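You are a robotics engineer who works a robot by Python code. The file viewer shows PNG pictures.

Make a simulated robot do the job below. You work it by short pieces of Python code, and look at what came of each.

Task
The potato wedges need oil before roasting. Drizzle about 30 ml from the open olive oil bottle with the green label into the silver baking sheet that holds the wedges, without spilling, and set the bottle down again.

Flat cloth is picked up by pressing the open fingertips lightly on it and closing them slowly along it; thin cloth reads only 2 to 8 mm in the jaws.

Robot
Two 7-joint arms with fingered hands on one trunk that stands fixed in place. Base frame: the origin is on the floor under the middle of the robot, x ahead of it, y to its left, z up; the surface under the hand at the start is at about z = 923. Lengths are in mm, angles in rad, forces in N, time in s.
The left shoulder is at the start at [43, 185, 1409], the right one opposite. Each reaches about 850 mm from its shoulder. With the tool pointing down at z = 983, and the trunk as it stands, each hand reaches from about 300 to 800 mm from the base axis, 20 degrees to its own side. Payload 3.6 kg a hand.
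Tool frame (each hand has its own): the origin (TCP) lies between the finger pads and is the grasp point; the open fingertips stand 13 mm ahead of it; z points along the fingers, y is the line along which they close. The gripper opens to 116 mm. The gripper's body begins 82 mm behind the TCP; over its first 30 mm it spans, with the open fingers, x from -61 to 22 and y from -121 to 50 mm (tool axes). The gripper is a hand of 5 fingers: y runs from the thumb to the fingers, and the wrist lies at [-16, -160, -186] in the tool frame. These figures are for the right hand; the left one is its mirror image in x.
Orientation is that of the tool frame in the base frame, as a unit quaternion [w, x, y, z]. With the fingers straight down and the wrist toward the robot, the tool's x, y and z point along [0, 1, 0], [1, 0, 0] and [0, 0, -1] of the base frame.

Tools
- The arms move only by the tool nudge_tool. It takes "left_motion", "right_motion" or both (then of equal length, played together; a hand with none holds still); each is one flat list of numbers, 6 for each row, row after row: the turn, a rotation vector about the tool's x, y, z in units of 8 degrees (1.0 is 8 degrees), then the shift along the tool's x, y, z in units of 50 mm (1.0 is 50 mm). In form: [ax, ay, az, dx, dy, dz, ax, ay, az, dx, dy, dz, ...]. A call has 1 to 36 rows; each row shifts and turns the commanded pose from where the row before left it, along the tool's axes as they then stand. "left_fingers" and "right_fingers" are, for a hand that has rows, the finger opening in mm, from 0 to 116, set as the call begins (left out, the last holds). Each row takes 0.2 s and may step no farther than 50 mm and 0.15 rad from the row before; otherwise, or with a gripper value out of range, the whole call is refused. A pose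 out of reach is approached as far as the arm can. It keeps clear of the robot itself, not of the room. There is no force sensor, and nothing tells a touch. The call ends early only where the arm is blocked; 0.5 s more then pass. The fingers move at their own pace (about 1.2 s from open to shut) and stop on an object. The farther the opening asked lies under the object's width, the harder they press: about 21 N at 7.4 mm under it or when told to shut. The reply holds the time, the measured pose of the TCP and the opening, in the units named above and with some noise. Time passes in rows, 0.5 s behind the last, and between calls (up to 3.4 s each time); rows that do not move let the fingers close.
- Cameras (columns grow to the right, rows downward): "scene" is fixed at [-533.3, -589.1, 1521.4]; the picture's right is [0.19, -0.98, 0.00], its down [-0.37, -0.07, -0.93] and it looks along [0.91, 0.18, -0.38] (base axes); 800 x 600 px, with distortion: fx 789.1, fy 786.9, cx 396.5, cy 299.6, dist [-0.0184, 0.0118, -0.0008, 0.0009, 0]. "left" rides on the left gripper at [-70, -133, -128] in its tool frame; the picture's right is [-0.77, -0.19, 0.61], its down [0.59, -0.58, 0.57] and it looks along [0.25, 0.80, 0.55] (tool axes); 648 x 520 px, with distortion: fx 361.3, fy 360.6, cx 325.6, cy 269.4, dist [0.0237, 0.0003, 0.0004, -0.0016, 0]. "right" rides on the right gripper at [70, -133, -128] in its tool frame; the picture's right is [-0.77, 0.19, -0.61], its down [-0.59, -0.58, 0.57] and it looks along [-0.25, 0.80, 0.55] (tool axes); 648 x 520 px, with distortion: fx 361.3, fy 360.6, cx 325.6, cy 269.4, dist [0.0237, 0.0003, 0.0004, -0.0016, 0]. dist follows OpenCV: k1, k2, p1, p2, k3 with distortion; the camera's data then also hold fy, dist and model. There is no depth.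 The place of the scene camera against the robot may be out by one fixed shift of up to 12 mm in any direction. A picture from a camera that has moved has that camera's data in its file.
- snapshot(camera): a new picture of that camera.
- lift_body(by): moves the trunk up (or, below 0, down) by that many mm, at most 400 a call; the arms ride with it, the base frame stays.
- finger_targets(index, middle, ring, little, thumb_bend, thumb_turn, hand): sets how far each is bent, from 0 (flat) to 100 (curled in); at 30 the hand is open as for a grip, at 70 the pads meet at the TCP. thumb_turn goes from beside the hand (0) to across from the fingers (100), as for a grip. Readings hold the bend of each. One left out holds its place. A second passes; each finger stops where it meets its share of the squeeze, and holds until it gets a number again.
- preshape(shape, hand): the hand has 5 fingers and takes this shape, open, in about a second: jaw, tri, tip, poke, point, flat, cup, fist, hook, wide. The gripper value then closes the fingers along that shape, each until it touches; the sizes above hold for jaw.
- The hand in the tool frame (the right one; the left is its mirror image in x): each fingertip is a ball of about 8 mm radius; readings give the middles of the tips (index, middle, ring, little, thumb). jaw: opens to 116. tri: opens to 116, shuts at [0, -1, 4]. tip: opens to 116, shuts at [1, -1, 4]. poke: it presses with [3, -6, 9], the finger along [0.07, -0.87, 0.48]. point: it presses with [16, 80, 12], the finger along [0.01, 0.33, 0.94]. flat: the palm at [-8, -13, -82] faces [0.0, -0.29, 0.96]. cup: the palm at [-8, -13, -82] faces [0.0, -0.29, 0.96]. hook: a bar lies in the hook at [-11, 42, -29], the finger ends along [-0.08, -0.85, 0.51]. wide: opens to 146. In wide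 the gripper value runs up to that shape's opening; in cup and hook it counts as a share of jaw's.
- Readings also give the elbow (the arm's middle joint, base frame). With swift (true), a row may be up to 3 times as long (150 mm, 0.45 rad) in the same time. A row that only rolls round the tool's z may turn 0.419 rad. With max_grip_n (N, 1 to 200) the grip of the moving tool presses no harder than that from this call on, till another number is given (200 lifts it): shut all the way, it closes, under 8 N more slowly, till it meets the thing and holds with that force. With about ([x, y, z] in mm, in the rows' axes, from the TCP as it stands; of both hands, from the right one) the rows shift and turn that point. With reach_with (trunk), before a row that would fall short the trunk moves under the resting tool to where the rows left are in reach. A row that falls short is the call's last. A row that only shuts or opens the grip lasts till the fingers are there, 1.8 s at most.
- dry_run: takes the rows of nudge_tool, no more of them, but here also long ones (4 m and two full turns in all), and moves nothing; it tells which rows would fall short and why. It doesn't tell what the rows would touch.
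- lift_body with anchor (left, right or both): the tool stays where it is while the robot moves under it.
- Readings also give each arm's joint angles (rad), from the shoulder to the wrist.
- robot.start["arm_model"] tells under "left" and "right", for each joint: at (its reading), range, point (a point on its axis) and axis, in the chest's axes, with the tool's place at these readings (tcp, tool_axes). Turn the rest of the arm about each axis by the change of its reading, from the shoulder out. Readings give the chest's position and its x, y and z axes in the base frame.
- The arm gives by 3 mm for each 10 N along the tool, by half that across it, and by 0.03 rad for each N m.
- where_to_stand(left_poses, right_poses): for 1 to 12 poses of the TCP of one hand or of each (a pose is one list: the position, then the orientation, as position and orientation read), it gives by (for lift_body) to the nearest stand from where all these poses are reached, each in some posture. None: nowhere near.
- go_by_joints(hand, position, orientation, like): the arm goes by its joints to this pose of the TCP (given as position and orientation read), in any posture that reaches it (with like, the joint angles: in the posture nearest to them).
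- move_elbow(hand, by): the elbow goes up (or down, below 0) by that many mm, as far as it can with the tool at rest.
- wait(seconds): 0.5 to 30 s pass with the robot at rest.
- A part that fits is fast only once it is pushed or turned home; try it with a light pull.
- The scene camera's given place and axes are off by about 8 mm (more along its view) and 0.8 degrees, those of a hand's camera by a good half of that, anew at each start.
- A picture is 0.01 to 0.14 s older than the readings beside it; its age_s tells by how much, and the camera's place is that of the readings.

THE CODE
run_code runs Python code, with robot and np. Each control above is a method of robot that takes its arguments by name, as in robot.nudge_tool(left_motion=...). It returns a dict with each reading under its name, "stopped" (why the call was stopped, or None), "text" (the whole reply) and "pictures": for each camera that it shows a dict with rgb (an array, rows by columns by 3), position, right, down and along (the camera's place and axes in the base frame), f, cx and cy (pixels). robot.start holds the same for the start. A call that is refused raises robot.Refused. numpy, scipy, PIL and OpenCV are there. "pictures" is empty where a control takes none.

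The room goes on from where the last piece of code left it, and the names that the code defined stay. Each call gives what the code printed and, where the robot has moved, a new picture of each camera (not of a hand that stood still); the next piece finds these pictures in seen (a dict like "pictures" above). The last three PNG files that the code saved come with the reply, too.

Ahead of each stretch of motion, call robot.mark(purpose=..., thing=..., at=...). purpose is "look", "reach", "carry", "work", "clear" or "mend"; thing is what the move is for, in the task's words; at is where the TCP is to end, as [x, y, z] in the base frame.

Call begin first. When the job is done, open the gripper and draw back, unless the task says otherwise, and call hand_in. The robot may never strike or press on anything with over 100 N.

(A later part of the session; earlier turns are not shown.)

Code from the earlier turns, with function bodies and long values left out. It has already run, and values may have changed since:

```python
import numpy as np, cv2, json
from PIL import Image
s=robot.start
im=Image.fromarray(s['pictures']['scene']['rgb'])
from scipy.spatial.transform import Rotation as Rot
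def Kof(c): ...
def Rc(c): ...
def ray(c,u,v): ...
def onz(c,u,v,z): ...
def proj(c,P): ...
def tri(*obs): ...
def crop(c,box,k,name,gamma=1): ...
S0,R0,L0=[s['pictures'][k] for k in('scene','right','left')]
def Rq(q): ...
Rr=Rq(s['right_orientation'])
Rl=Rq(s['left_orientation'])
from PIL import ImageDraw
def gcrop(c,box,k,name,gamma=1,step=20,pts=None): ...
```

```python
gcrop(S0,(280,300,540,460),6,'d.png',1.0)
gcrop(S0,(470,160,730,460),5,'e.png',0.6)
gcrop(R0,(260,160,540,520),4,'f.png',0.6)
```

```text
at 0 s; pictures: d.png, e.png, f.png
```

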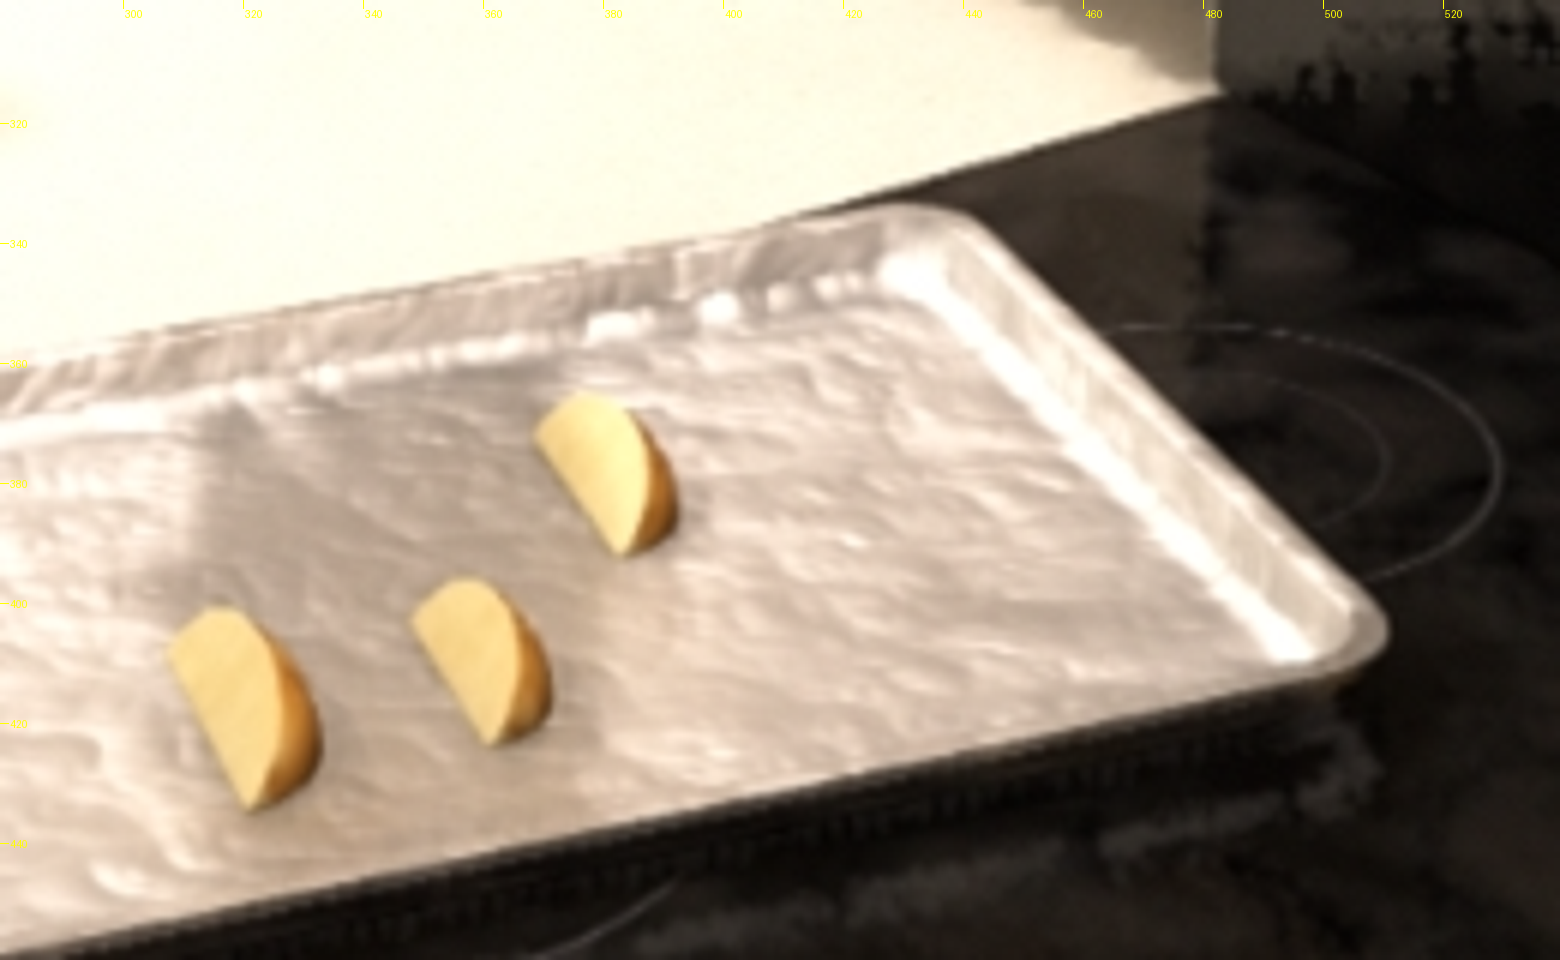

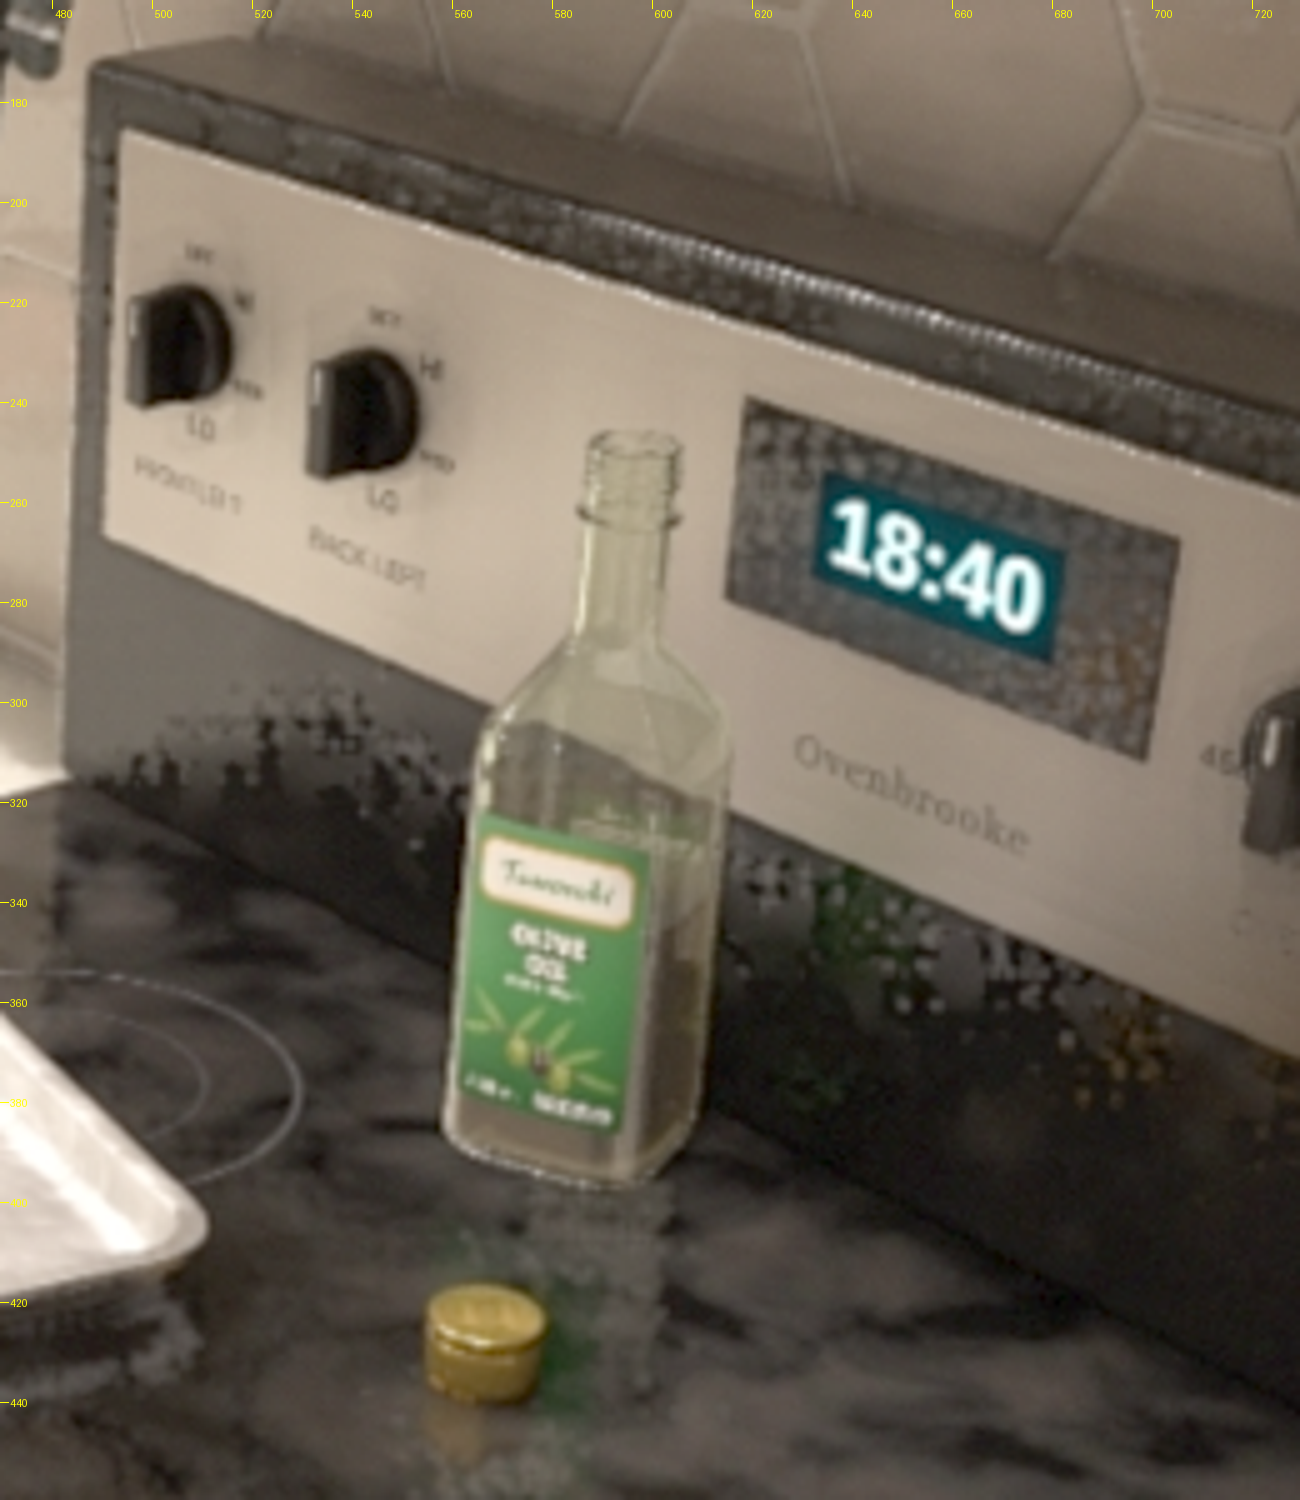

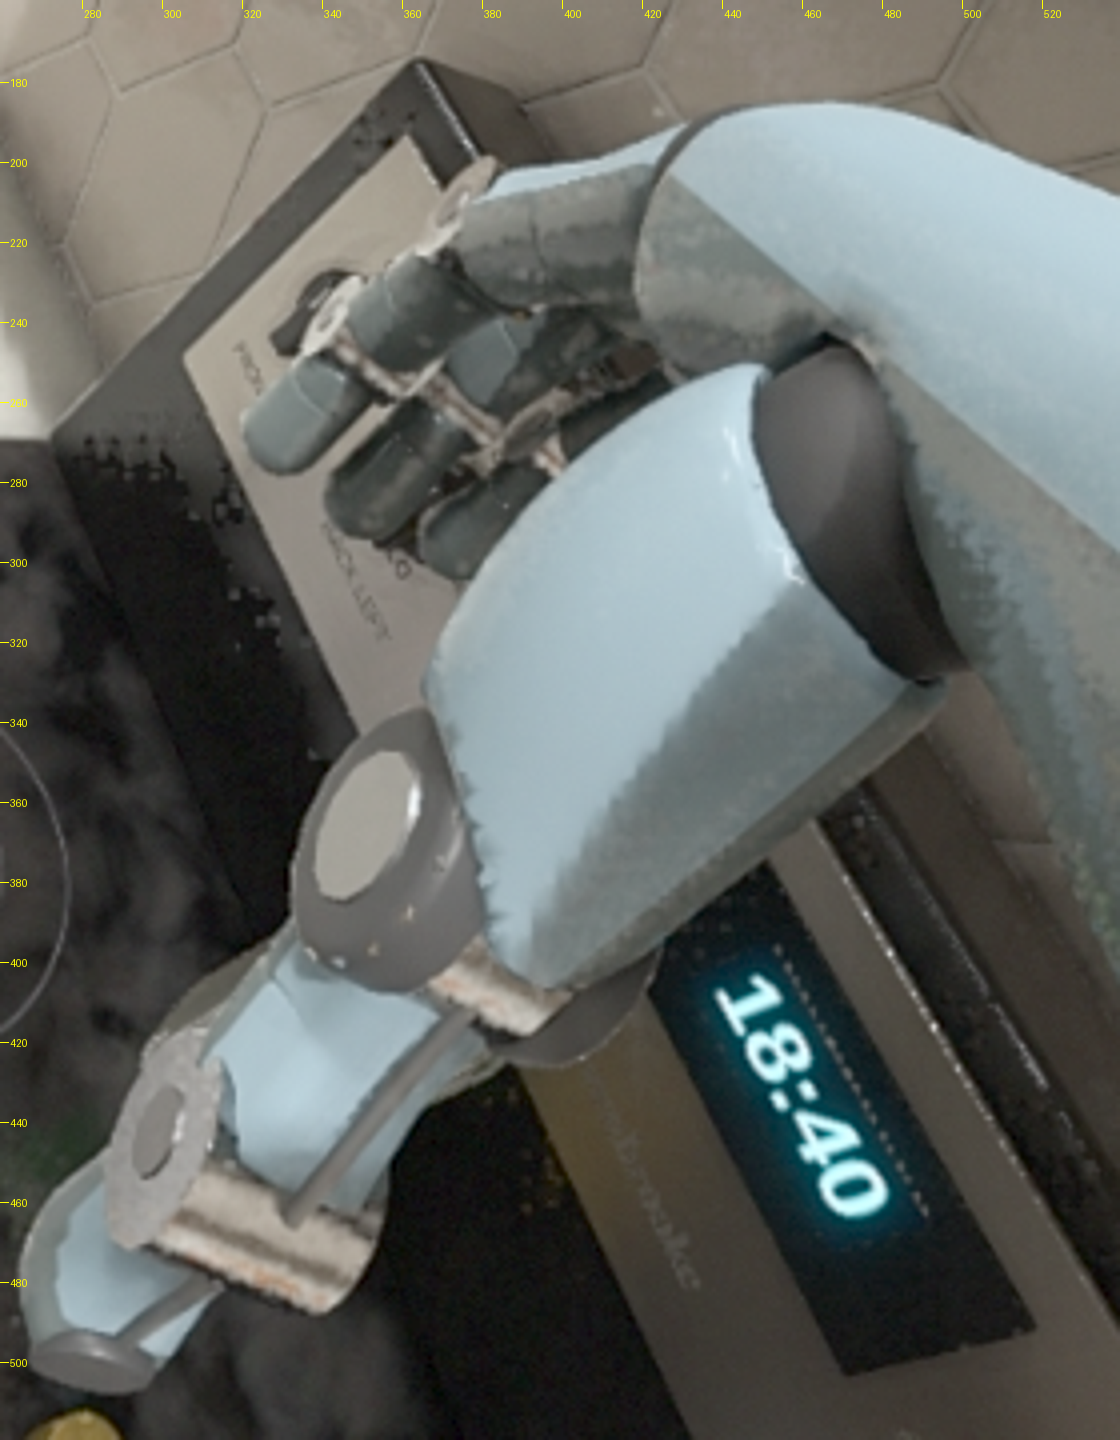

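```python
from scipy.optimize import least_squares
def corr(c,x):
    # x: rotvec (cam frame), shift (cam frame)
    R=Rc(c); U,_,Vt=np.linalg.svd(R); R=U@Vt
    R2=Rot.from_rotvec(x[:3]).as_matrix()@R
    d=dict(c); d['right'],d['down'],d['along']=R2; d['position']=np.array(c['position'])+R.T@x[3:]
    return d
cams={'S':(S0,0),'R':(R0,1),'L':(L0,2)}
pts={
'wAn':dict(S=(383.2,392.2),R=(103.8,370.8)),'wAf':dict(S=(368.7,372),R=(109.2,317.8)),
'wBn':dict(S=(361.2,423.7),R=(21.5,446.5)),'wBf':dict(S=(348,403),R=(35.2,381.5)),
'pUL':dict(S=(493.9,185.1),R=(362,193.3)),'pLL':dict(S=(490.1,266.5),R=(305.3,248.8)),
'dLR':dict(S=(698.7,311.9),R=(471.5,503.5)),'dUR':dict(S=(705.7,267.3),R=(518.5,491.8)),
'sink':dict(S=(333.5,251.1),R=(185.5,101.8),L=(388.5,213.5)),
'bf1':dict(S=(348.5,270.9),R=(182.5,139.5),L=(450,222.8)),'bf2':dict(S=(320.1,288.5),R=(142.2,142.2),L=(450.3,264.8)),
'sBL':dict(S=(483.1,315.1),R=(272.5,269)),'col':dict(S=(656.9,270.9),R=(461,431.3))}
TR=[np.array(s['right_position'])+Rr@np.array(t) for t in s['right_fingertips']]
TL=[np.array(s['left_position'])+Rl@np.array(t) for t in s['left_fingertips']]
known=[('S',TR[0],(437.3,187.8),1.5),('S',TR[1],(450,188.7),1),('S',TR[2],(464,185.3),1),('S',TR[3],(476.3,170.3),1),('S',TR[4],(426.3,215.3),1.5),
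('S',TL[0],(222.9,146.9),1),('S',TL[1],(211.9,147.5),1),('S',TL[4],(182.3,163.5),1.5),
('R',TR[0],(329.5,268.3),2),('R',TR[1],(350,284.5),2),('R',TR[2],(373.3,295.3),2),('R',TR[4],(281,482),5),
('L',TL[0],(320.8,254.5),2),('L',TL[1],(299.5,269.5),2),('L',TL[4],(361,450),5)]
def BA():
    names=list(pts)
    P0=np.array([tri(*[(cams[k][0],*uv) for k,uv in pts[n].items()])[0] for n in names])
    def res(x):
        X=x[:18].reshape(3,6);P=x[18:].reshape(-1,3)
        C={k:corr(c,X[i]) for k,(c,i) in cams.items()}
        r=[]
        for n,p in zip(names,P):
            for k,uv in pts[n].items(): r+=list((proj(C[k],p)[0]-uv)/0.7)
        for k,p,uv,sg in known: r+=list((proj(C[k],p)[0]-uv)/sg)
        r+=list(X[0,:3]/0.012)+list(X[0,3:]/9)
        for i in(1,2): r+=list(X[i,:3]/0.007)+list(X[i,3:]/4.5)
        return np.array(r)
    o=least_squares(res,np.r_[np.zeros(18),P0.ravel()],x_scale=np.r_[np.tile([.01]*3+[5]*3,3),np.ones(P0.size)*5])
    return o.x[:18].reshape(3,6),dict(zip(names,o.x[18:].reshape(-1,3))),o
XC,PP,o=BA()
print(np.degrees(XC[:,:3]).round(2).tolist(),XC[:,3:]); print(o.fun)
for n,p in PP.items(): print(n,p)
S=corr(S0,XC[0]);Rcam=corr(R0,XC[1])
```

```text
[[0.42, 0.4, -0.16], [0.02, -0.17, 0.57], [0.3, -0.2, 0.16]] [[-2.5  3.4 -4.6]
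 [-0.4 -3.2  1.8]
 [-0.6  4.5 -1. ]]
[ 0.1 -0.  -0.1 -0.  -0.2  0.   0.1  0.1 -0.1  0.   0.1  0.  -0.2 -0.   0.1  0.1  0.2 -0.3 -0.3  0.1  0.3 -0.2 -0.4  0.   0.  -0.  -0.   0.  -0.3  0.7  0.6
 -0.3 -0.2 -0.6  0.4  0.5 -0.1  0.6 -0.2 -0.2  0.2  0.3 -0.1  0.1  0.   1.  -0.3 -1.   0.4 -0.7  0.3 -0.2 -0.3 -0.  -0.1  0.1  0.1 -0.  -1.1 -0.4  0.2 -0.8
  0.3  0.   0.6 -0.3  0.1 -0.3 -0.1  0.9  0.4 -0.3 -0.3  0.9 -0.8 -0.3 -0.3  0.1  0.   0.7  0.5 -0.3 -0.2  0.1 -0.1  0.3 -0.   0.1  0.6  0.6 -0.2 -0.3  0.4
 -0.5  0.  -0.4  1.4 -0.1 -0.7  0.4  0.7 -0.5  0.4 -0.1  1.  -0.2]
wAn [ 495.7 -354.6  926.7]
wAf [ 556.1 -317.2  926.6]
wBn [ 399.3 -343.4  927.2]
wBf [ 452.6 -310.   927.2]
pUL [ 797.9 -486.8 1181.9]
pLL [ 803.2 -486.  1030.4]
dLR [ 496.6 -791.6 1095.7]
dUR [ 497.3 -791.7 1158.9]
sink [1148.7  -92.2  918.8]
bf1 [ 982.8 -172.3  934.7]
bf2 [ 916.5 -128.6  915. ]
sBL [ 836.  -474.2  919.4]
col [ 550.  -738.3 1131.5]
at 0 s; pictures: none, as the robot has not moved
```

```python
def e2(X,Y): return (470+X/5-.5,160+Y/5-.5)
for n,uv in dict(left=e2(447,1135),front1=e2(470,1155),front2=e2(610,1186),corner=e2(640,1180),right=e2(695,1130),cap=e2(481,1403),panelfoot=e2(1000,1255),panelfoot2=e2(300,895)).items():
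    print(n,onz(S,*uv,923))
def atdist(c,u,v,P):
    o,d=ray(c,u,v); t=(np.array(P[:2])-o[:2])@d[:2]/(d[:2]@d[:2]); return o+t*d
B=np.array([578,-660.])
for n,uv in dict(top=e2(635,443),topl=e2(587,443),topr=e2(683,445),ringl=e2(577,512),ringr=e2(683,517),neckl=e2(577,590),neckr=e2(664,590),neckb=e2(615,640),shl=e2(478,745),shr=e2(729,745),bl=e2(445,1110),br=e2(700,1110)).items():
    print(n,atdist(S,*uv,B))
print('tray')
for n,uv in dict(a=(209,374),b=(437,335),c=(510,405),d=(240,466)).items():
    print(n,onz(S,*uv,945))
print(tri((S,437,335),(Rcam,217,290)),tri((S,510,405),(Rcam,235,479)))
print('pan')
for uv in [(386,555),(400,515),(450,484),(520,474),(600,492),(650,540),(664,578)]:
    print(onz(S,*uv,968))
print('ring');print([onz(S,*uv,923) for uv in [(415,585),(520,522),(625,590)]])
crop(S0,(545,235,635,410),8,'a.png',0.7)
```

```text
left [ 571.3 -617.9  923. ]
front1 [ 559.7 -625.1  923. ]
front2 [ 548.  -666.9  923. ]
corner [ 553.4 -676.   923. ]
right [ 589.  -693.8  923. ]
cap [ 417.6 -629.   923. ]
panelfoot [ 527.4 -778.4  923. ]
panelfoot2 [ 739.4 -565.   923. ]
top [ 578.3 -654.8 1150.7]
topl [ 578.9 -641.3 1149.7]
topr [ 577.4 -668.2 1151.3]
ringl [ 578.9 -640.3 1128.3]
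ringr [ 577.2 -670.2 1129.3]
neckl [ 578.9 -642.3 1104. ]
neckr [ 577.5 -667.  1106.3]
neckb [ 578.3 -654.5 1089.3]
shl [ 579.1 -617.6 1052.2]
shr [ 575.3 -689.9 1059.5]
bl [ 579.1 -616.9  927.6]
br [ 574.8 -693.3  937.6]
tray
a [468.4 -83.2 945. ]
b [ 676.9 -409.6  945. ]
c [ 461.4 -548.6  945. ]
d [ 243.  -224.6  945. ]
(array([ 686.6, -407.4,  940. ]), [0.8, 0.8]) (array([ 451.9, -548.6,  950.2]), [0.4, 0.4])
pan
[  90.7 -446.3  968. ]
[ 157.2 -447.8  968. ]
[ 224.5 -494.   968. ]
[ 260.1 -573.   968. ]
[ 241.8 -665.   968. ]
[ 166.3 -713.7  968. ]
[ 110.2 -722.   968. ]
ring
[array([ 102.4, -474.6,  923. ]), array([ 228.1, -577.2,  923. ]), array([ 137. , -691.2,  923. ])]
at 0 s; pictures: a.png
```

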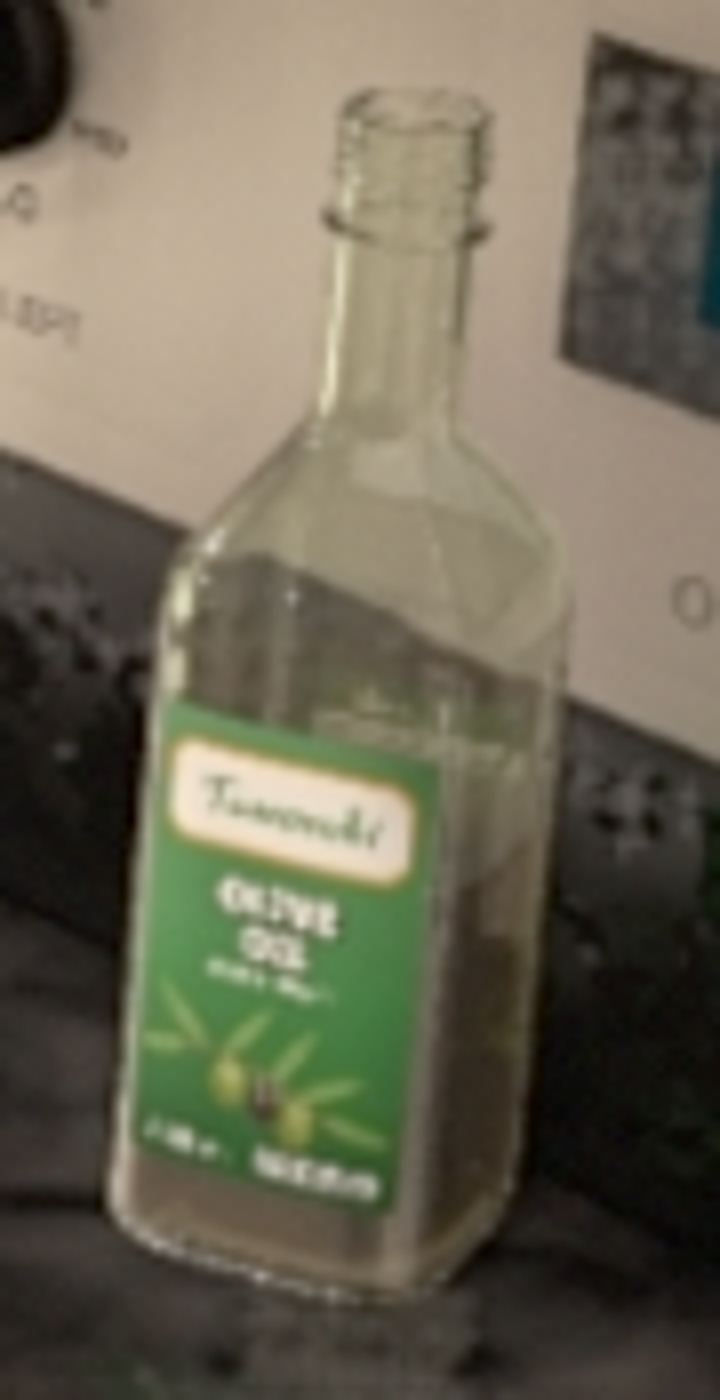

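```python
def avg(cam,n):
    rs=[robot.snapshot(camera=cam) for i in range(n)]
    c=dict(rs[-1]['pictures'][cam]); c['rgbf']=np.mean([r['pictures'][cam]['rgb'].astype(float) for r in rs],0)
    c['rgb']=c['rgbf'].round().astype(np.uint8); return c,rs[-1]
Sa,r=avg('scene',8)
print(r['text'])
a=Sa['rgbf'][235:410,545:635]/255
b=cv2.resize(a,None,fx=8,fy=8,interpolation=cv2.INTER_CUBIC).clip(0,1)
chrom=(b[...,0]+b[...,1])/2/(b[...,2]+0.02)
ch=np.repeat(((chrom-0.9)/1.0).clip(0,1)[...,None],3,2)
Image.fromarray((np.hstack([(b*1.8).clip(0,1)**0.8,ch])*255).astype(np.uint8)).save('a.png')
```

```text
taken
at 0 s; pictures: a.png
```

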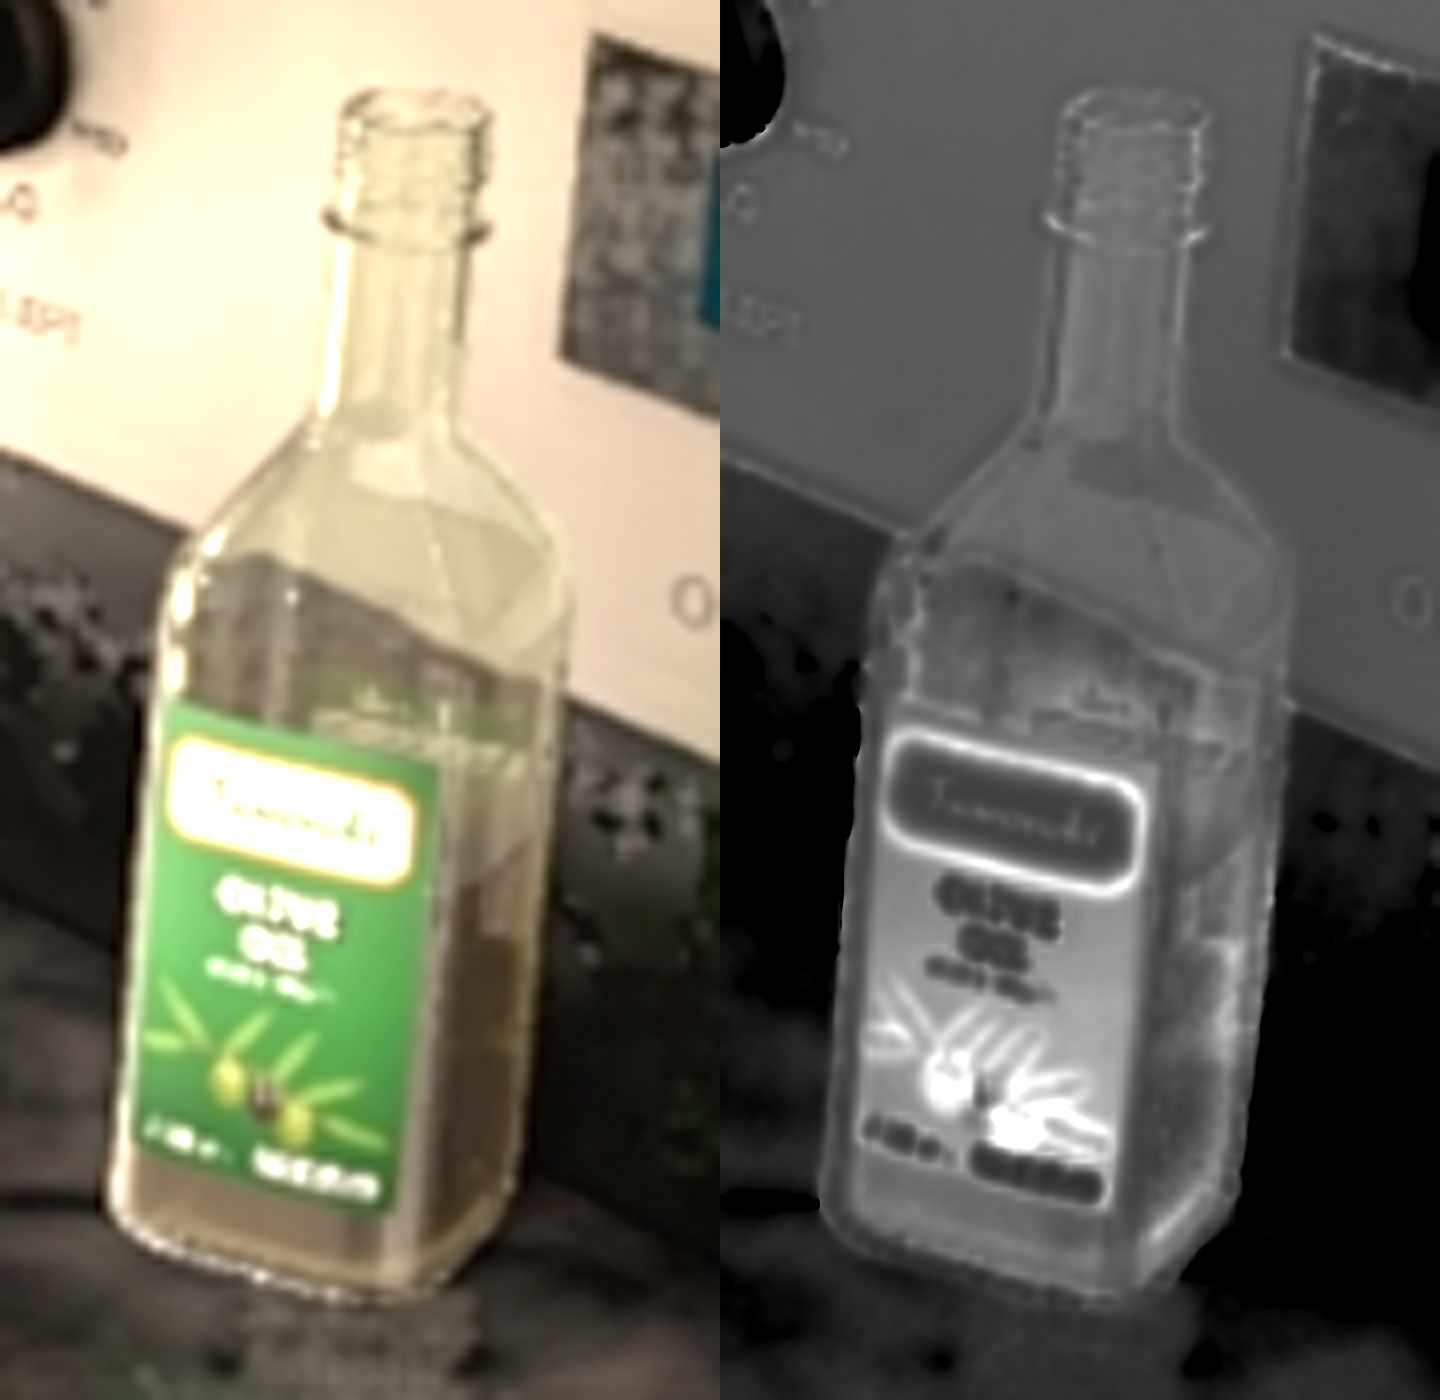

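```python
AM=s['arm_model']
def fk(q,hand='right',chest=None):
    m=AM[hand]; R=np.eye(3);t=np.zeros(3);ps=[]
    for i in range(7):
        p=np.array(m['point'][i]);a=np.array(m['axis'][i]);a=a/np.linalg.norm(a)
        ps.append(R@p+t)
        Ri=Rot.from_rotvec(a*(q[i]-m['at'][i])).as_matrix()
        t=R@(p-Ri@p)+t;R=R@Ri
    P=R@np.array(m['tcp'])+t; Rt=R@np.array(m['tool_axes']).T
    ch=chest or s; C=np.array(ch['chest axes']).T; c=np.array(ch['chest position'])
    return C@P+c,C@Rt,np.array(ps)@C.T+c
def ik(P,R,q0,hand='right',w=0.02):
    rg=np.array(AM[hand]['range'])
    def f(q):
        p,r,_=fk(q,hand); return np.r_[(p-P)/5,Rot.from_matrix(r@R.T).as_rotvec()*50,w*(q-q0)]
    o=least_squares(f,np.clip(q0,rg[:,0]+.011,rg[:,1]-.011),bounds=(rg[:,0]+.01,rg[:,1]-.01))
    return o.x,np.linalg.norm(o.fun[:6])
def side(psi,pitch=0):
    a=np.radians(psi);z=np.array([np.cos(a),np.sin(a),0]);x=np.array([0,0,1.]);R=np.c_[x,np.cross(z,x),z]
    return R@Rot.from_rotvec([0,-np.radians(pitch),0]).as_matrix()
def quat(R):
    q=Rot.from_matrix(R).as_quat(); return [float(q[3]),float(q[0]),float(q[1]),float(q[2])]
def rows_of(P0,R0_,poses):
    out=[];p,r=np.array(P0,float),R0_
    for P,R in poses:
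        out+=list(Rot.from_matrix(r.T@R).as_rotvec()/np.radians(8))+list(r.T@(np.array(P)-p)/50); p,r=np.array(P,float),R
    return [float(v) for v in out]
def slerp(Ra,Rb,t): return Ra@Rot.from_rotvec(Rot.from_matrix(Ra.T@Rb).as_rotvec()*t).as_matrix()
q0=np.array(s['right_joint angles']);P0=np.array(s['right_position'])
print(fk(q0)[0],side(-20,10)[:,2].round(2).tolist())
Rg=side(-20,0);Ppre=np.array([582,-656,1030.])-110*Rg[:,2]
print(np.degrees(Rot.from_matrix(Rr.T@Rg).magnitude()))
q=q0.copy()
for t in np.linspace(0.1,1,10):
    P=P0+(Ppre-P0)*t;R=slerp(Rr,Rg,t);q,e=ik(P,R,q,w=0.3)
    print(round(t,1),q.round(2).tolist(),round(e,2),fk(q)[2][3],fk(q)[2][5])
poses=[(P0+(Ppre-P0)*t,slerp(Rr,Rg,t)) for t in np.linspace(0.05,1,20)]+[(Ppre+Rg[:,2]*d,Rg) for d in (40,80,110)]
r=robot.dry_run(right_motion=rows_of(P0,Rr,poses));print(r)
```

```text
[ 400.3 -444.5 1264.7] [0.93, -0.34, -0.17]
132.21702889355916
0.1 [-0.12, 2.56, -0.78, 2.13, 1.86, 0.47, 0.57] 0.01 [  65.5 -382.6 1628.7] [ 220.4 -470.3 1400.5]
0.2 [-0.22, 2.43, -0.76, 2.14, 2.16, 0.67, 0.36] 0.0 [  74.4 -414.1 1598.2] [ 206.8 -473.5 1347.8]
0.3 [-0.27, 2.22, -0.71, 2.12, 2.33, 0.82, 0.22] 0.0 [  65.2 -453.9 1549.7] [ 200.  -471.  1294.2]
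0.4 [-0.25, 1.97, -0.67, 2.07, 2.41, 0.94, 0.11] 0.0 [  45.  -487.8 1484. ] [ 200.9 -463.9 1241.3]
0.5 [-0.19, 1.73, -0.67, 1.99, 2.43, 1.04, 0.07] 0.0 [  30.4 -503.8 1412.2] [ 209.8 -453.4 1190.7]
0.6 [-0.13, 1.51, -0.67, 1.87, 2.42, 1.14, 0.09] 0.0 [  27.  -502.6 1344.1] [ 226.7 -441.1 1143.8]
0.7 [-0.05, 1.31, -0.67, 1.73, 2.4, 1.22, 0.16] 0.0 [  34.1 -488.6 1283.8] [ 251.  -428.4 1101.8]
0.8 [0.03, 1.13, -0.65, 1.56, 2.38, 1.28, 0.25] 0.0 [  51.3 -465.6 1233.8] [ 281.9 -417.1 1065.8]
0.9 [0.12, 0.96, -0.63, 1.36, 2.37, 1.31, 0.38] 0.0 [  77.9 -436.6 1195.4] [ 318.1 -408.5 1036.3]
1.0 [0.24, 0.81, -0.59, 1.12, 2.38, 1.32, 0.53] 0.0 [ 114.6 -403.2 1169.9] [ 358.3 -404.2 1013.8]
{'stopped': None, 'text': 'right hand would fall short: row 8, 9, 10, 11, 12, 13, 14, 15, 16, 17, 18, 19, 20, 21, 22, 23 (row 8: joint 3, 7 at its end (1 is at the shoulder); short by 11.0 mm and 0.087 rad; the last pose is in reach with the trunk moved by -100.0 mm; with reach_with the robot looks for a place from which the rows are in reach)\nright fingertips at the last pose, as now bent (base frame): [[565.0, -719.0, 1038.0], [565.0, -719.0, 1019.0], [560.0, -717.0, 1001.0], [541.0, -710.0, 985.0], [609.0, -593.0, 1029.0]]', 'right hand would fall short': 'row 8, 9, 10, 11, 12, 13, 14, 15, 16, 17, 18, 19, 20, 21, 22, 23 (row 8: joint 3, 7 at its end (1 is at the shoulder); short by 11.0 mm and 0.087 rad; the last pose is in reach with the trunk moved by -100.0 mm; with reach_with the robot looks for a place from which the rows are in reach)', 'right fingertips at the last pose, as now bent (base frame)': [[565.0, -719.0, 1038.0], [565.0, -719.0, 1019.0], [560.0, -717.0, 1001.0], [541.0, -710.0, 985.0], [609.0, -593.0, 1029.0]], 'pictures': {}}
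at 0 s; pictures: scene
```

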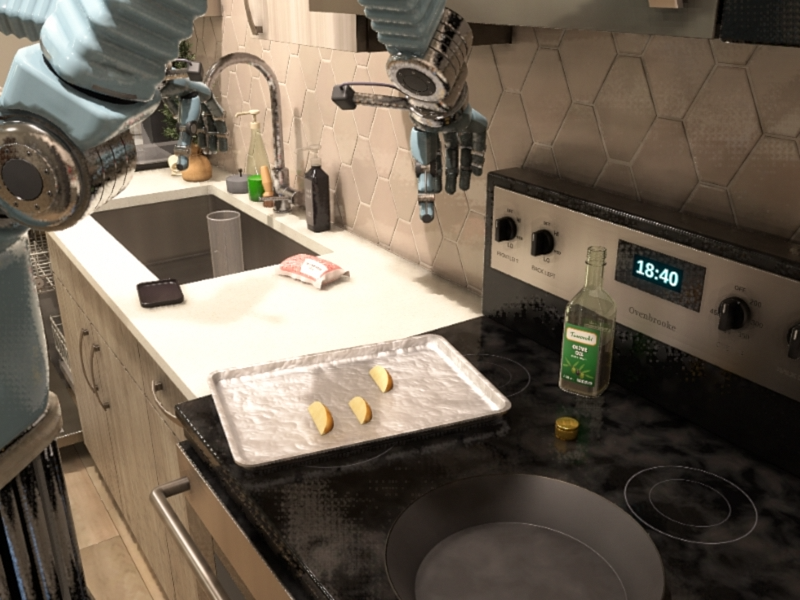

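```python
Bc=np.array([582,-656.])
Rg=side(-18,5);Pg=np.r_[Bc,1020]
def pour_pose(Rg,head,tilt,lip,up=131,roll=41):
    # bottle upright in grasp Rg; pour direction in the grasp = approach heading + roll (deg, to the left)
    psi=np.arctan2(Rg[1,2],Rg[0,2]);dp=psi+np.radians(roll)
    Rz=Rot.from_rotvec([0,0,np.radians(head)-dp]).as_matrix()
    h=np.radians(head);ax=np.array([-np.sin(h),np.cos(h),0])
    W=Rot.from_rotvec(ax*np.radians(tilt)).as_matrix()@Rz
    return np.array(lip)-W@np.array([0,0,up]),W@Rg
print(robot.where_to_stand(right_poses=[list(map(float,Pg))+quat(Rg)]+[list(map(float,p))+quat(r) for p,r in [pour_pose(Rg,70,88,[480,-335,1040])]])['text'])
for dz in(-120,-170,-220):
    off=np.array([0,0,dz])
    qg,e=ik(Pg-off,Rg,np.array([0.5,0.6,-0.5,0.8,2.38,1.2,0.7]),w=0.3);print(dz,'grasp',qg.round(2).tolist(),round(e,2),fk(qg)[2][3]+off,fk(qg)[2][5]+off)
    for head in(45,65,85,100):
        q=qg.copy()
        for tilt in(0,30,60,88):
            P,R=pour_pose(Rg,head,tilt,[480,-335,1040+130*np.cos(np.radians(tilt))]);q,e=ik(P-off,R,q,w=0.3)
            if tilt in(0,88):print('  ',head,tilt,q.round(2).tolist(),round(e,2),fk(q)[2][3]+off,fk(q)[2][5]+off)
```

```text
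by: -200.0
-120 grasp [0.49, 0.91, -0.51, 1.04, 2.59, 1.14, 0.17] 0.0 [ 177.8 -415.9 1102.6] [ 453.6 -445.9 1020.1]
   45 0 [0.16, 0.82, -0.69, 2.14, 2.33, 1.69, -0.12] 0.0 [  90.8 -405.3 1043.9] [ 282.3 -188.3 1039.1]
   45 88 [0.17, 1.34, -0.9, 2.4, 2.55, 1.93, -1.29] 0.0 [  74.3 -488.8 1176. ] [ 214.4 -256.1 1076. ]
   65 0 [0.0, 1.11, -0.65, 2.21, 2.39, 1.28, 0.1] 0.0 [  46.  -463.7 1109.6] [ 244.  -264.8 1039.1]
   65 88 [-0.02, 1.63, -0.79, 2.27, 2.46, 1.39, -0.95] 0.0 [  41.1 -504.8 1260.4] [ 203.4 -351.8 1076. ]
   85 0 [-0.11, 1.36, -0.59, 2.11, 2.19, 0.84, 0.5] 0.0 [  26.4 -493.7 1180. ] [ 234.2 -349.7 1039.1]
   85 88 [-0.11, 1.71, -0.69, 1.99, 2.09, 0.93, -0.54] 0.0 [  35.8 -504.1 1286.2] [ 225.8 -445.4 1076. ]
   100 0 [0.05, 1.53, -0.82, 1.95, 1.75, 0.72, 1.08] 0.01 [  50.2 -502.6 1232. ] [ 246.4 -412.9 1039.1]
   100 88 [0.07, 1.66, -0.81, 1.71, 1.58, 0.74, -0.04] 0.0 [  51.3 -504.  1273.3] [ 263.1 -507.4 1076. ]
-170 grasp [0.48, 1.0, -0.48, 1.19, 2.69, 1.2, 0.06] 0.0 [ 169.3 -434.4 1073.2] [ 453.6 -445.9 1020.1]
   45 0 [0.23, 0.89, -0.67, 2.26, 2.43, 1.78, -0.21] 0.0 [ 109.6 -419.3 1015. ] [ 282.3 -188.3 1039.1]
   45 88 [-0.01, 1.29, -0.52, 2.5, 2.58, 1.86, -1.52] 0.04 [  45.1 -487.8 1113. ] [ 214.6 -256.1 1075.8]
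   65 0 [0.03, 1.2, -0.57, 2.33, 2.53, 1.33, 0.03] 0.0 [  52.7 -476.8 1086.5] [ 244.  -264.8 1039.1]
   65 88 [-0.07, 1.8, -0.67, 2.38, 2.59, 1.4, -0.92] 0.0 [  42.2 -500.5 1264.9] [ 203.4 -351.8 1076. ]
   85 0 [-0.17, 1.46, -0.44, 2.22, 2.35, 0.84, 0.43] 0.0 [  22.5 -501.4 1165.3] [ 234.2 -349.7 1039.1]
   85 88 [-0.28, 1.89, -0.51, 2.07, 2.19, 0.96, -0.47] 0.0 [  41.1 -494.1 1293.4] [ 225.8 -445.4 1076. ]
   100 0 [-0.0, 1.67, -0.71, 2.06, 1.87, 0.7, 1.06] 0.01 [  45.2 -504.3 1226. ] [ 246.4 -412.9 1039.1]
   100 88 [0.01, 1.81, -0.72, 1.8, 1.66, 0.72, -0.01] 0.0 [  46.6 -499.7 1268. ] [ 263.1 -507.4 1076. ]
-220 grasp [0.5, 1.08, -0.45, 1.3, 2.78, 1.25, -0.03] 0.0 [ 165.3 -448.4 1045.6] [ 453.6 -445.9 1020.1]
   45 0 [0.32, 0.96, -0.63, 2.36, 2.54, 1.88, -0.28] 0.0 [ 132.2 -430.9  990.4] [ 282.3 -188.3 1039.1]
   45 88 [-0.1, 0.63, -0.0, 2.5, 2.43, 1.48, -2.22] 4.09 [  17.4 -376.2  910.6] [ 233.7 -256.1 1060.9]
   65 0 [0.06, 1.29, -0.48, 2.44, 2.69, 1.39, -0.03] 0.0 [  61.  -487.4 1066. ] [ 244.  -264.8 1039.1]
   65 88 [-0.19, 2.05, -0.5, 2.45, 2.75, 1.4, -0.78] 0.0 [  54.  -476.8 1290. ] [ 203.4 -351.8 1076. ]
   85 0 [-0.34, 1.37, -0.06, 2.31, 2.63, 0.72, 0.13] 0.01 [  -7.6 -497.  1099. ] [ 234.2 -349.7 1039.1]
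   85 88 [-0.98, 1.66, 0.47, 2.1, 2.33, 0.66, -0.74] 0.0 [ -22.5 -498.5 1214.8] [ 225.8 -445.4 1076. ]
   100 0 [0.04, 1.85, -0.72, 2.15, 1.96, 0.73, 1.12] 0.01 [  48.  -496.8 1232.4] [ 246.4 -412.8 1039.1]
   100 88 [0.03, 1.97, -0.72, 1.86, 1.73, 0.74, 0.06] 0.0 [  46.6 -487.  1267. ] [ 263.1 -507.4 1076.1]
at 0 s; pictures: scene
```

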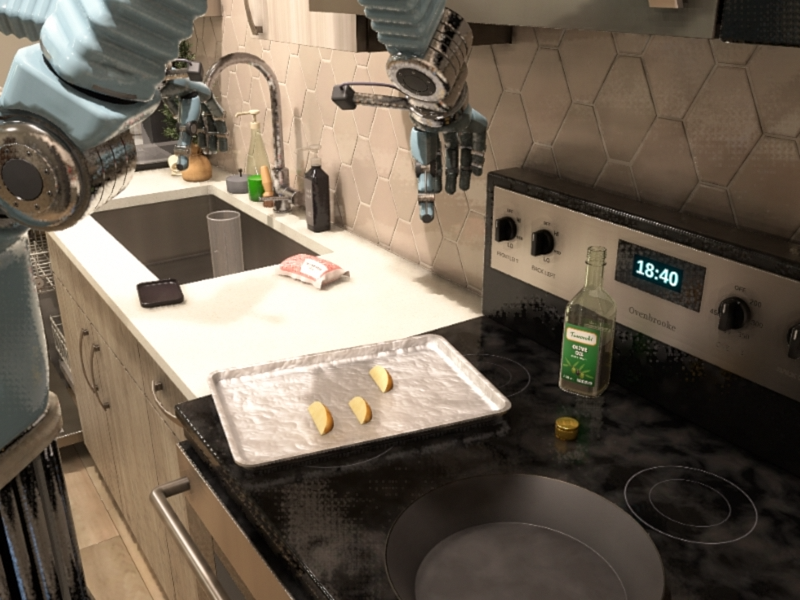

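```python
robot.mark(purpose='reach',thing='olive oil bottle with the green label',at=[400,-445,1124])
r=robot.lift_body(by=-140);print(r['text']);last=r
def cur(r): return np.array(r['right_position']),Rq(r['right_orientation'])
P1,R1=cur(r)
Rg=side(-18,5);Pg=np.r_[Bc,1020];Ppre=Pg-115*Rg[:,2]
poses=[(P1+(Ppre-P1)*t,slerp(R1,Rg,t)) for t in np.linspace(0.05,1,20)]+[(Ppre+Rg[:,2]*d,Rg) for d in (40,80,115)]
print(robot.dry_run(right_motion=rows_of(P1,R1,poses))['text'])
```

```text
time_s: 2.3
left_position: [595.5, -44.7, 1124.8]
left_orientation: [0.0, 0.707, 0.707, 0.0]
left_opening: 116.1
left_shape: jaw
left_bend: [30.0, 30.0, 30.0, 30.0, 30.0, 98.0]
left_fingertips: [[-8.8, 65.6, 5.5], [9.9, 66.2, 5.3], [27.7, 65.9, 0.0], [43.8, 66.0, -20.0], [-0.4, -67.0, 4.4]]
left_joint angles: [1.47, 0.552, -1.002, 1.707, 0.698, -1.627, 1.29]
left_elbow: [366.1, 244.1, 1242.9]
right_position: [400.5, -445.2, 1125.0]
right_orientation: [0.001, 0.707, 0.707, 0.0]
right_opening: 115.7
right_shape: jaw
right_bend: [30.0, 30.0, 30.0, 30.0, 30.0, 98.0]
right_fingertips: [[9.1, 65.6, 4.8], [-10.1, 65.4, 4.8], [-28.5, 65.8, 0.7], [-44.4, 65.5, -20.3], [-0.5, -66.8, 3.7]]
right_joint angles: [0.258, 2.562, -0.867, 2.136, 0.848, 0.201, 1.375]
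right_elbow: [28.0, -383.2, 1492.6]
trunk travel left (down, up): [-436.0, 326.0]
chest position: [17.3, 0.1, 1243.9]
chest axes: [[0.9983, 0.0, -0.0574], [0.0, 1.0, 0.0004], [0.0574, -0.0004, 0.9983]]
right hand would fall short: row 11, 12, 13, 14, 15, 16, 17, 18, 19, 20, 21, 22, 23 (row 11: joint 3, 7 at its end (1 is at the shoulder); short by 10.0 mm and 0.105 rad; another posture of the arm reaches the last pose; with reach_with the robot looks for a place from which the rows are in reach)
right fingertips at the last pose, as now bent (base frame): [[566.0, -720.0, 1027.0], [565.0, -720.0, 1008.0], [559.0, -718.0, 991.0], [538.0, -711.0, 977.0], [606.0, -593.0, 1018.0]]
at 2 s; pictures: scene, right, left
```

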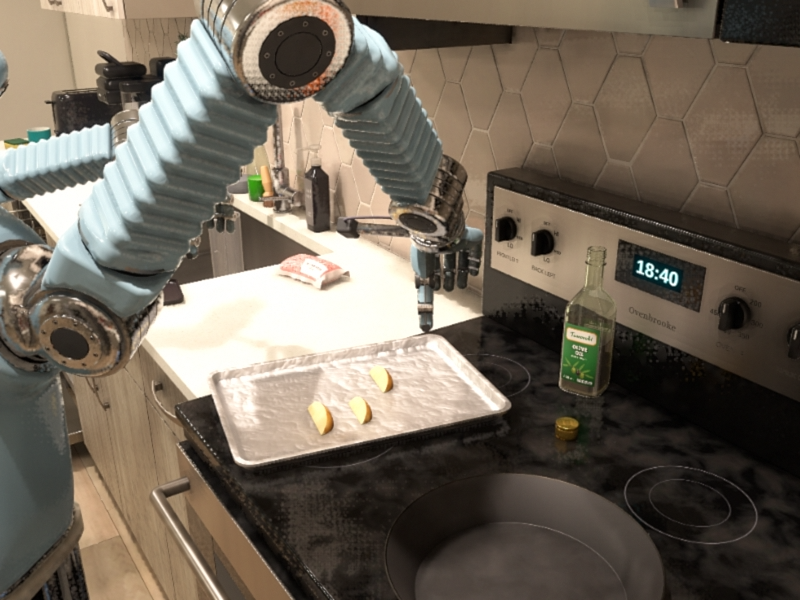

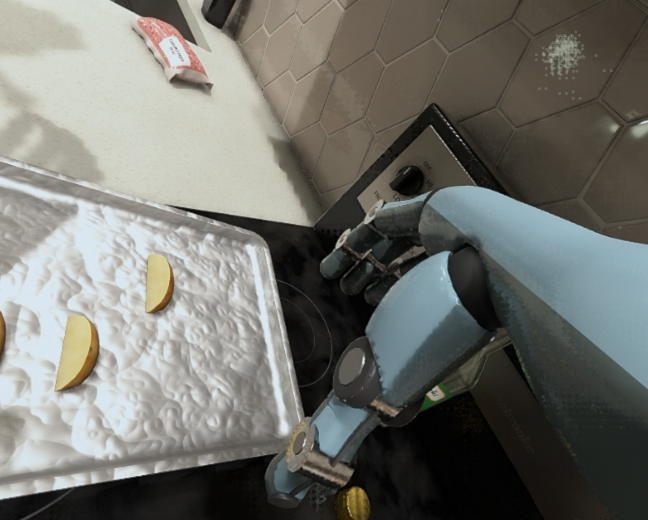

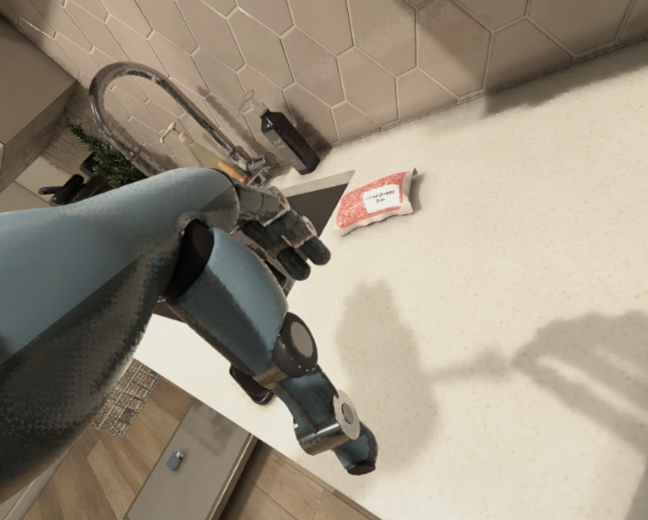

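```python
S1,R1c,L1=[seen[k] for k in('scene','right','left')]
r1=last;q1=np.array(r1['right_joint angles'])
def ik(P,R,q0,ch=None,w=0.05,hand='right'):
    rg=np.array(AM[hand]['range'])
    def f(q):
        p,r,_=fk(q,hand,ch); return np.r_[(p-P)/5,Rot.from_matrix(r@R.T).as_rotvec()*50,w*(q-q0)]
    o=least_squares(f,np.clip(q0,rg[:,0]+.011,rg[:,1]-.011),bounds=(rg[:,0]+.01,rg[:,1]-.01))
    return o.x,np.linalg.norm(o.fun[:6])
print(fk(q1,'right',r1)[0])
Rg=side(-18,5);Pg=np.r_[Bc,1020];Ppre=Pg-115*Rg[:,2]+[0,0,10]
qp,e=ik(Ppre,Rg,np.array([0.2,1.3,-0.6,1.6,2.4,1.2,0.3]),r1,w=0.3);print(Ppre,qp.round(2).tolist(),e)
poses=[]
for t in np.linspace(0,1,21)[1:]:
    p,R,ps=fk(q1+(qp-q1)*t,'right',r1);poses.append((p,R))
    print(round(t,2),p,ps[3],ps[5],R[:,2].round(2).tolist())
for n in (20,):
    pp=poses+[(Ppre+(Pg-Ppre)*d,Rg) for d in (.33,.66,1)]
    try: print(robot.dry_run(right_motion=rows_of(P1,R1,pp))['text'])
    except Exception as ex: print(ex)
```

```text
[ 400.5 -444.8 1125.4]
[ 473.  -620.6 1040. ] [0.11, 1.25, -0.44, 1.76, 2.78, 1.51, 0.23] 0.0016943985572647534
0.05 [ 416.4 -420.2 1123.3] [  33.2 -397.  1479.8] [ 248.4 -463.4 1298. ] [0.05, 0.12, -0.99]
0.1 [ 432.5 -397.7 1125.9] [  38.1 -411.5 1466.6] [ 256.6 -465.2 1284.4] [0.1, 0.23, -0.97]
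0.15 [ 448.4 -378.2 1132.9] [  42.9 -425.1 1452.4] [ 264.4 -466.4 1270.7] [0.16, 0.34, -0.93]
0.2 [ 464.  -362.8 1143.4] [  47.5 -437.7 1437.3] [ 271.9 -466.9 1256.9] [0.22, 0.44, -0.87]
0.25 [ 479.  -352.  1156.7] [  51.9 -449.3 1421.4] [ 279.1 -466.9 1243.1] [0.28, 0.53, -0.8]
0.3 [ 493.3 -346.5 1171.8] [  56.  -459.9 1404.7] [ 286.  -466.4 1229.2] [0.35, 0.6, -0.71]
0.35 [ 506.5 -346.7 1187.6] [  59.8 -469.4 1387.4] [ 292.5 -465.3 1215.3] [0.42, 0.66, -0.62]
0.4 [ 518.4 -352.6 1203. ] [  63.4 -477.8 1369.4] [ 298.7 -463.6 1201.4] [0.5, 0.7, -0.51]
0.45 [ 528.8 -364.2 1216.6] [  66.7 -485.  1350.9] [ 304.5 -461.5 1187.5] [0.57, 0.71, -0.4]
0.5 [ 537.3 -381.1 1227.5] [  69.7 -491.  1331.9] [ 309.9 -458.9 1173.7] [0.65, 0.7, -0.29]
0.55 [ 543.6 -402.6 1234.5] [  72.3 -495.8 1312.5] [ 315.  -455.9 1160. ] [0.72, 0.67, -0.19]
0.6 [ 547.5 -428.  1236.7] [  74.7 -499.4 1292.9] [ 319.8 -452.4 1146.3] [0.79, 0.61, -0.09]
0.65 [ 548.8 -456.2 1233.2] [  76.6 -501.8 1273. ] [ 324.1 -448.5 1132.8] [0.85, 0.53, -0.01]
0.7 [ 547.3 -485.9 1223.6] [  78.3 -502.8 1253. ] [ 328.2 -444.2 1119.3] [0.9, 0.43, 0.06]
0.75 [ 542.7 -515.9 1207.6] [  79.6 -502.7 1233. ] [ 331.8 -439.6 1105.8] [0.95, 0.31, 0.1]
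0.8 [ 535.  -544.7 1185.1] [  80.5 -501.3 1213. ] [ 335.1 -434.5 1092.5] [0.98, 0.18, 0.12]
0.85 [ 524.1 -570.8 1156.3] [  81.2 -498.6 1193.1] [ 338.  -429.1 1079.3] [0.99, 0.05, 0.11]
0.9 [ 510. -593. 1122.] [  81.4 -494.7 1173.4] [ 340.6 -423.3 1066.1] [0.99, -0.08, 0.07]
0.95 [ 493.  -609.9 1082.9] [  81.4 -489.6 1154. ] [ 342.8 -417.1 1053.1] [0.98, -0.2, 0.0]
1.0 [ 473.  -620.6 1040. ] [  81.  -483.2 1134.9] [ 344.6 -410.5 1040.1] [0.95, -0.31, -0.09]
every row is in reach
right fingertips at the last pose, as now bent (base frame): [[566.0, -720.0, 1027.0], [565.0, -720.0, 1008.0], [559.0, -718.0, 990.0], [538.0, -711.0, 976.0], [606.0, -593.0, 1018.0]]
at 2 s; pictures: scene
```

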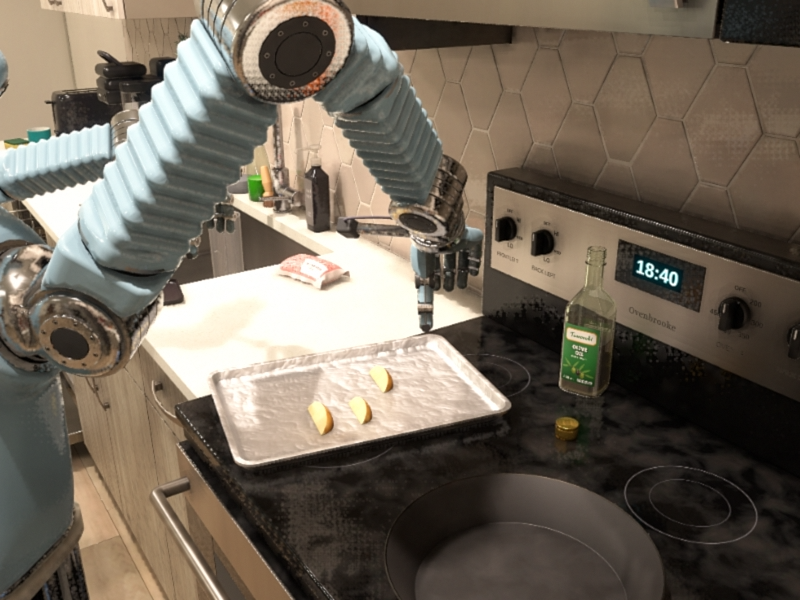

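```python
def blend(al,N=22,Ppre=Ppre):
    out=[]
    for t in np.linspace(0,1,N+1)[1:]:
        p,R,_=fk(q1+(qp-q1)*t,'right',r1)
        Ps=P1+(Ppre-P1)*t;Rs=slerp(R1,Rg,t);a=al*(1-0.6*t**2)
        out.append((Ps+(p-Ps)*a*np.array([0.4,1,0.8]),slerp(Rs,R,a)))
    out[-1]=(Ppre,Rg)
    return out
for al in(0.2,0.35,0.5,0.7):
    pp=blend(al)+[(Ppre+(Pg-Ppre)*d,Rg) for d in (.5,1)]
    ex=[(Pg+[-40,30,40],Rg),pour_pose(Rg,70,10,[500,-450,1190]),pour_pose(Rg,70,50,[490,-370,1130]),pour_pose(Rg,70,92,[480,-335,1035])]
    print(al,robot.dry_run(right_motion=rows_of(P1,R1,pp+ex))['text'].split('\n')[0])
```

```text
0.2 right hand would fall short: row 12, 13, 14, 15, 16, 17, 18, 19, 20, 21, 22, 23, 24, 25, 26, 27, 28 (row 12: joint 3, 7 at its end (1 is at the shoulder); short by 13.0 mm and 0.105 rad; another posture of the arm reaches the last pose; with reach_with the robot looks for a place from which the rows are in reach)
0.35 right hand would fall short: row 11, 12, 13, 14, 15, 16, 17, 18, 19, 20, 21, 22, 23, 24, 25, 26, 27, 28 (row 11: joint 3, 7 at its end (1 is at the shoulder); short by 7.0 mm and 0.052 rad; another posture of the arm reaches the last pose; with reach_with the robot looks for a place from which the rows are in reach)
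0.5 right hand would fall short: row 11, 12, 13, 14, 15, 16, 17, 18, 19, 20, 21, 22, 23, 24, 25, 26, 27, 28 (row 11: joint 3, 7 at its end (1 is at the shoulder); short by 14.0 mm and 0.122 rad; another posture of the arm reaches the last pose; with reach_with the robot looks for a place from which the rows are in reach)
0.7 every row is in reach
at 2 s; pictures: scene
```

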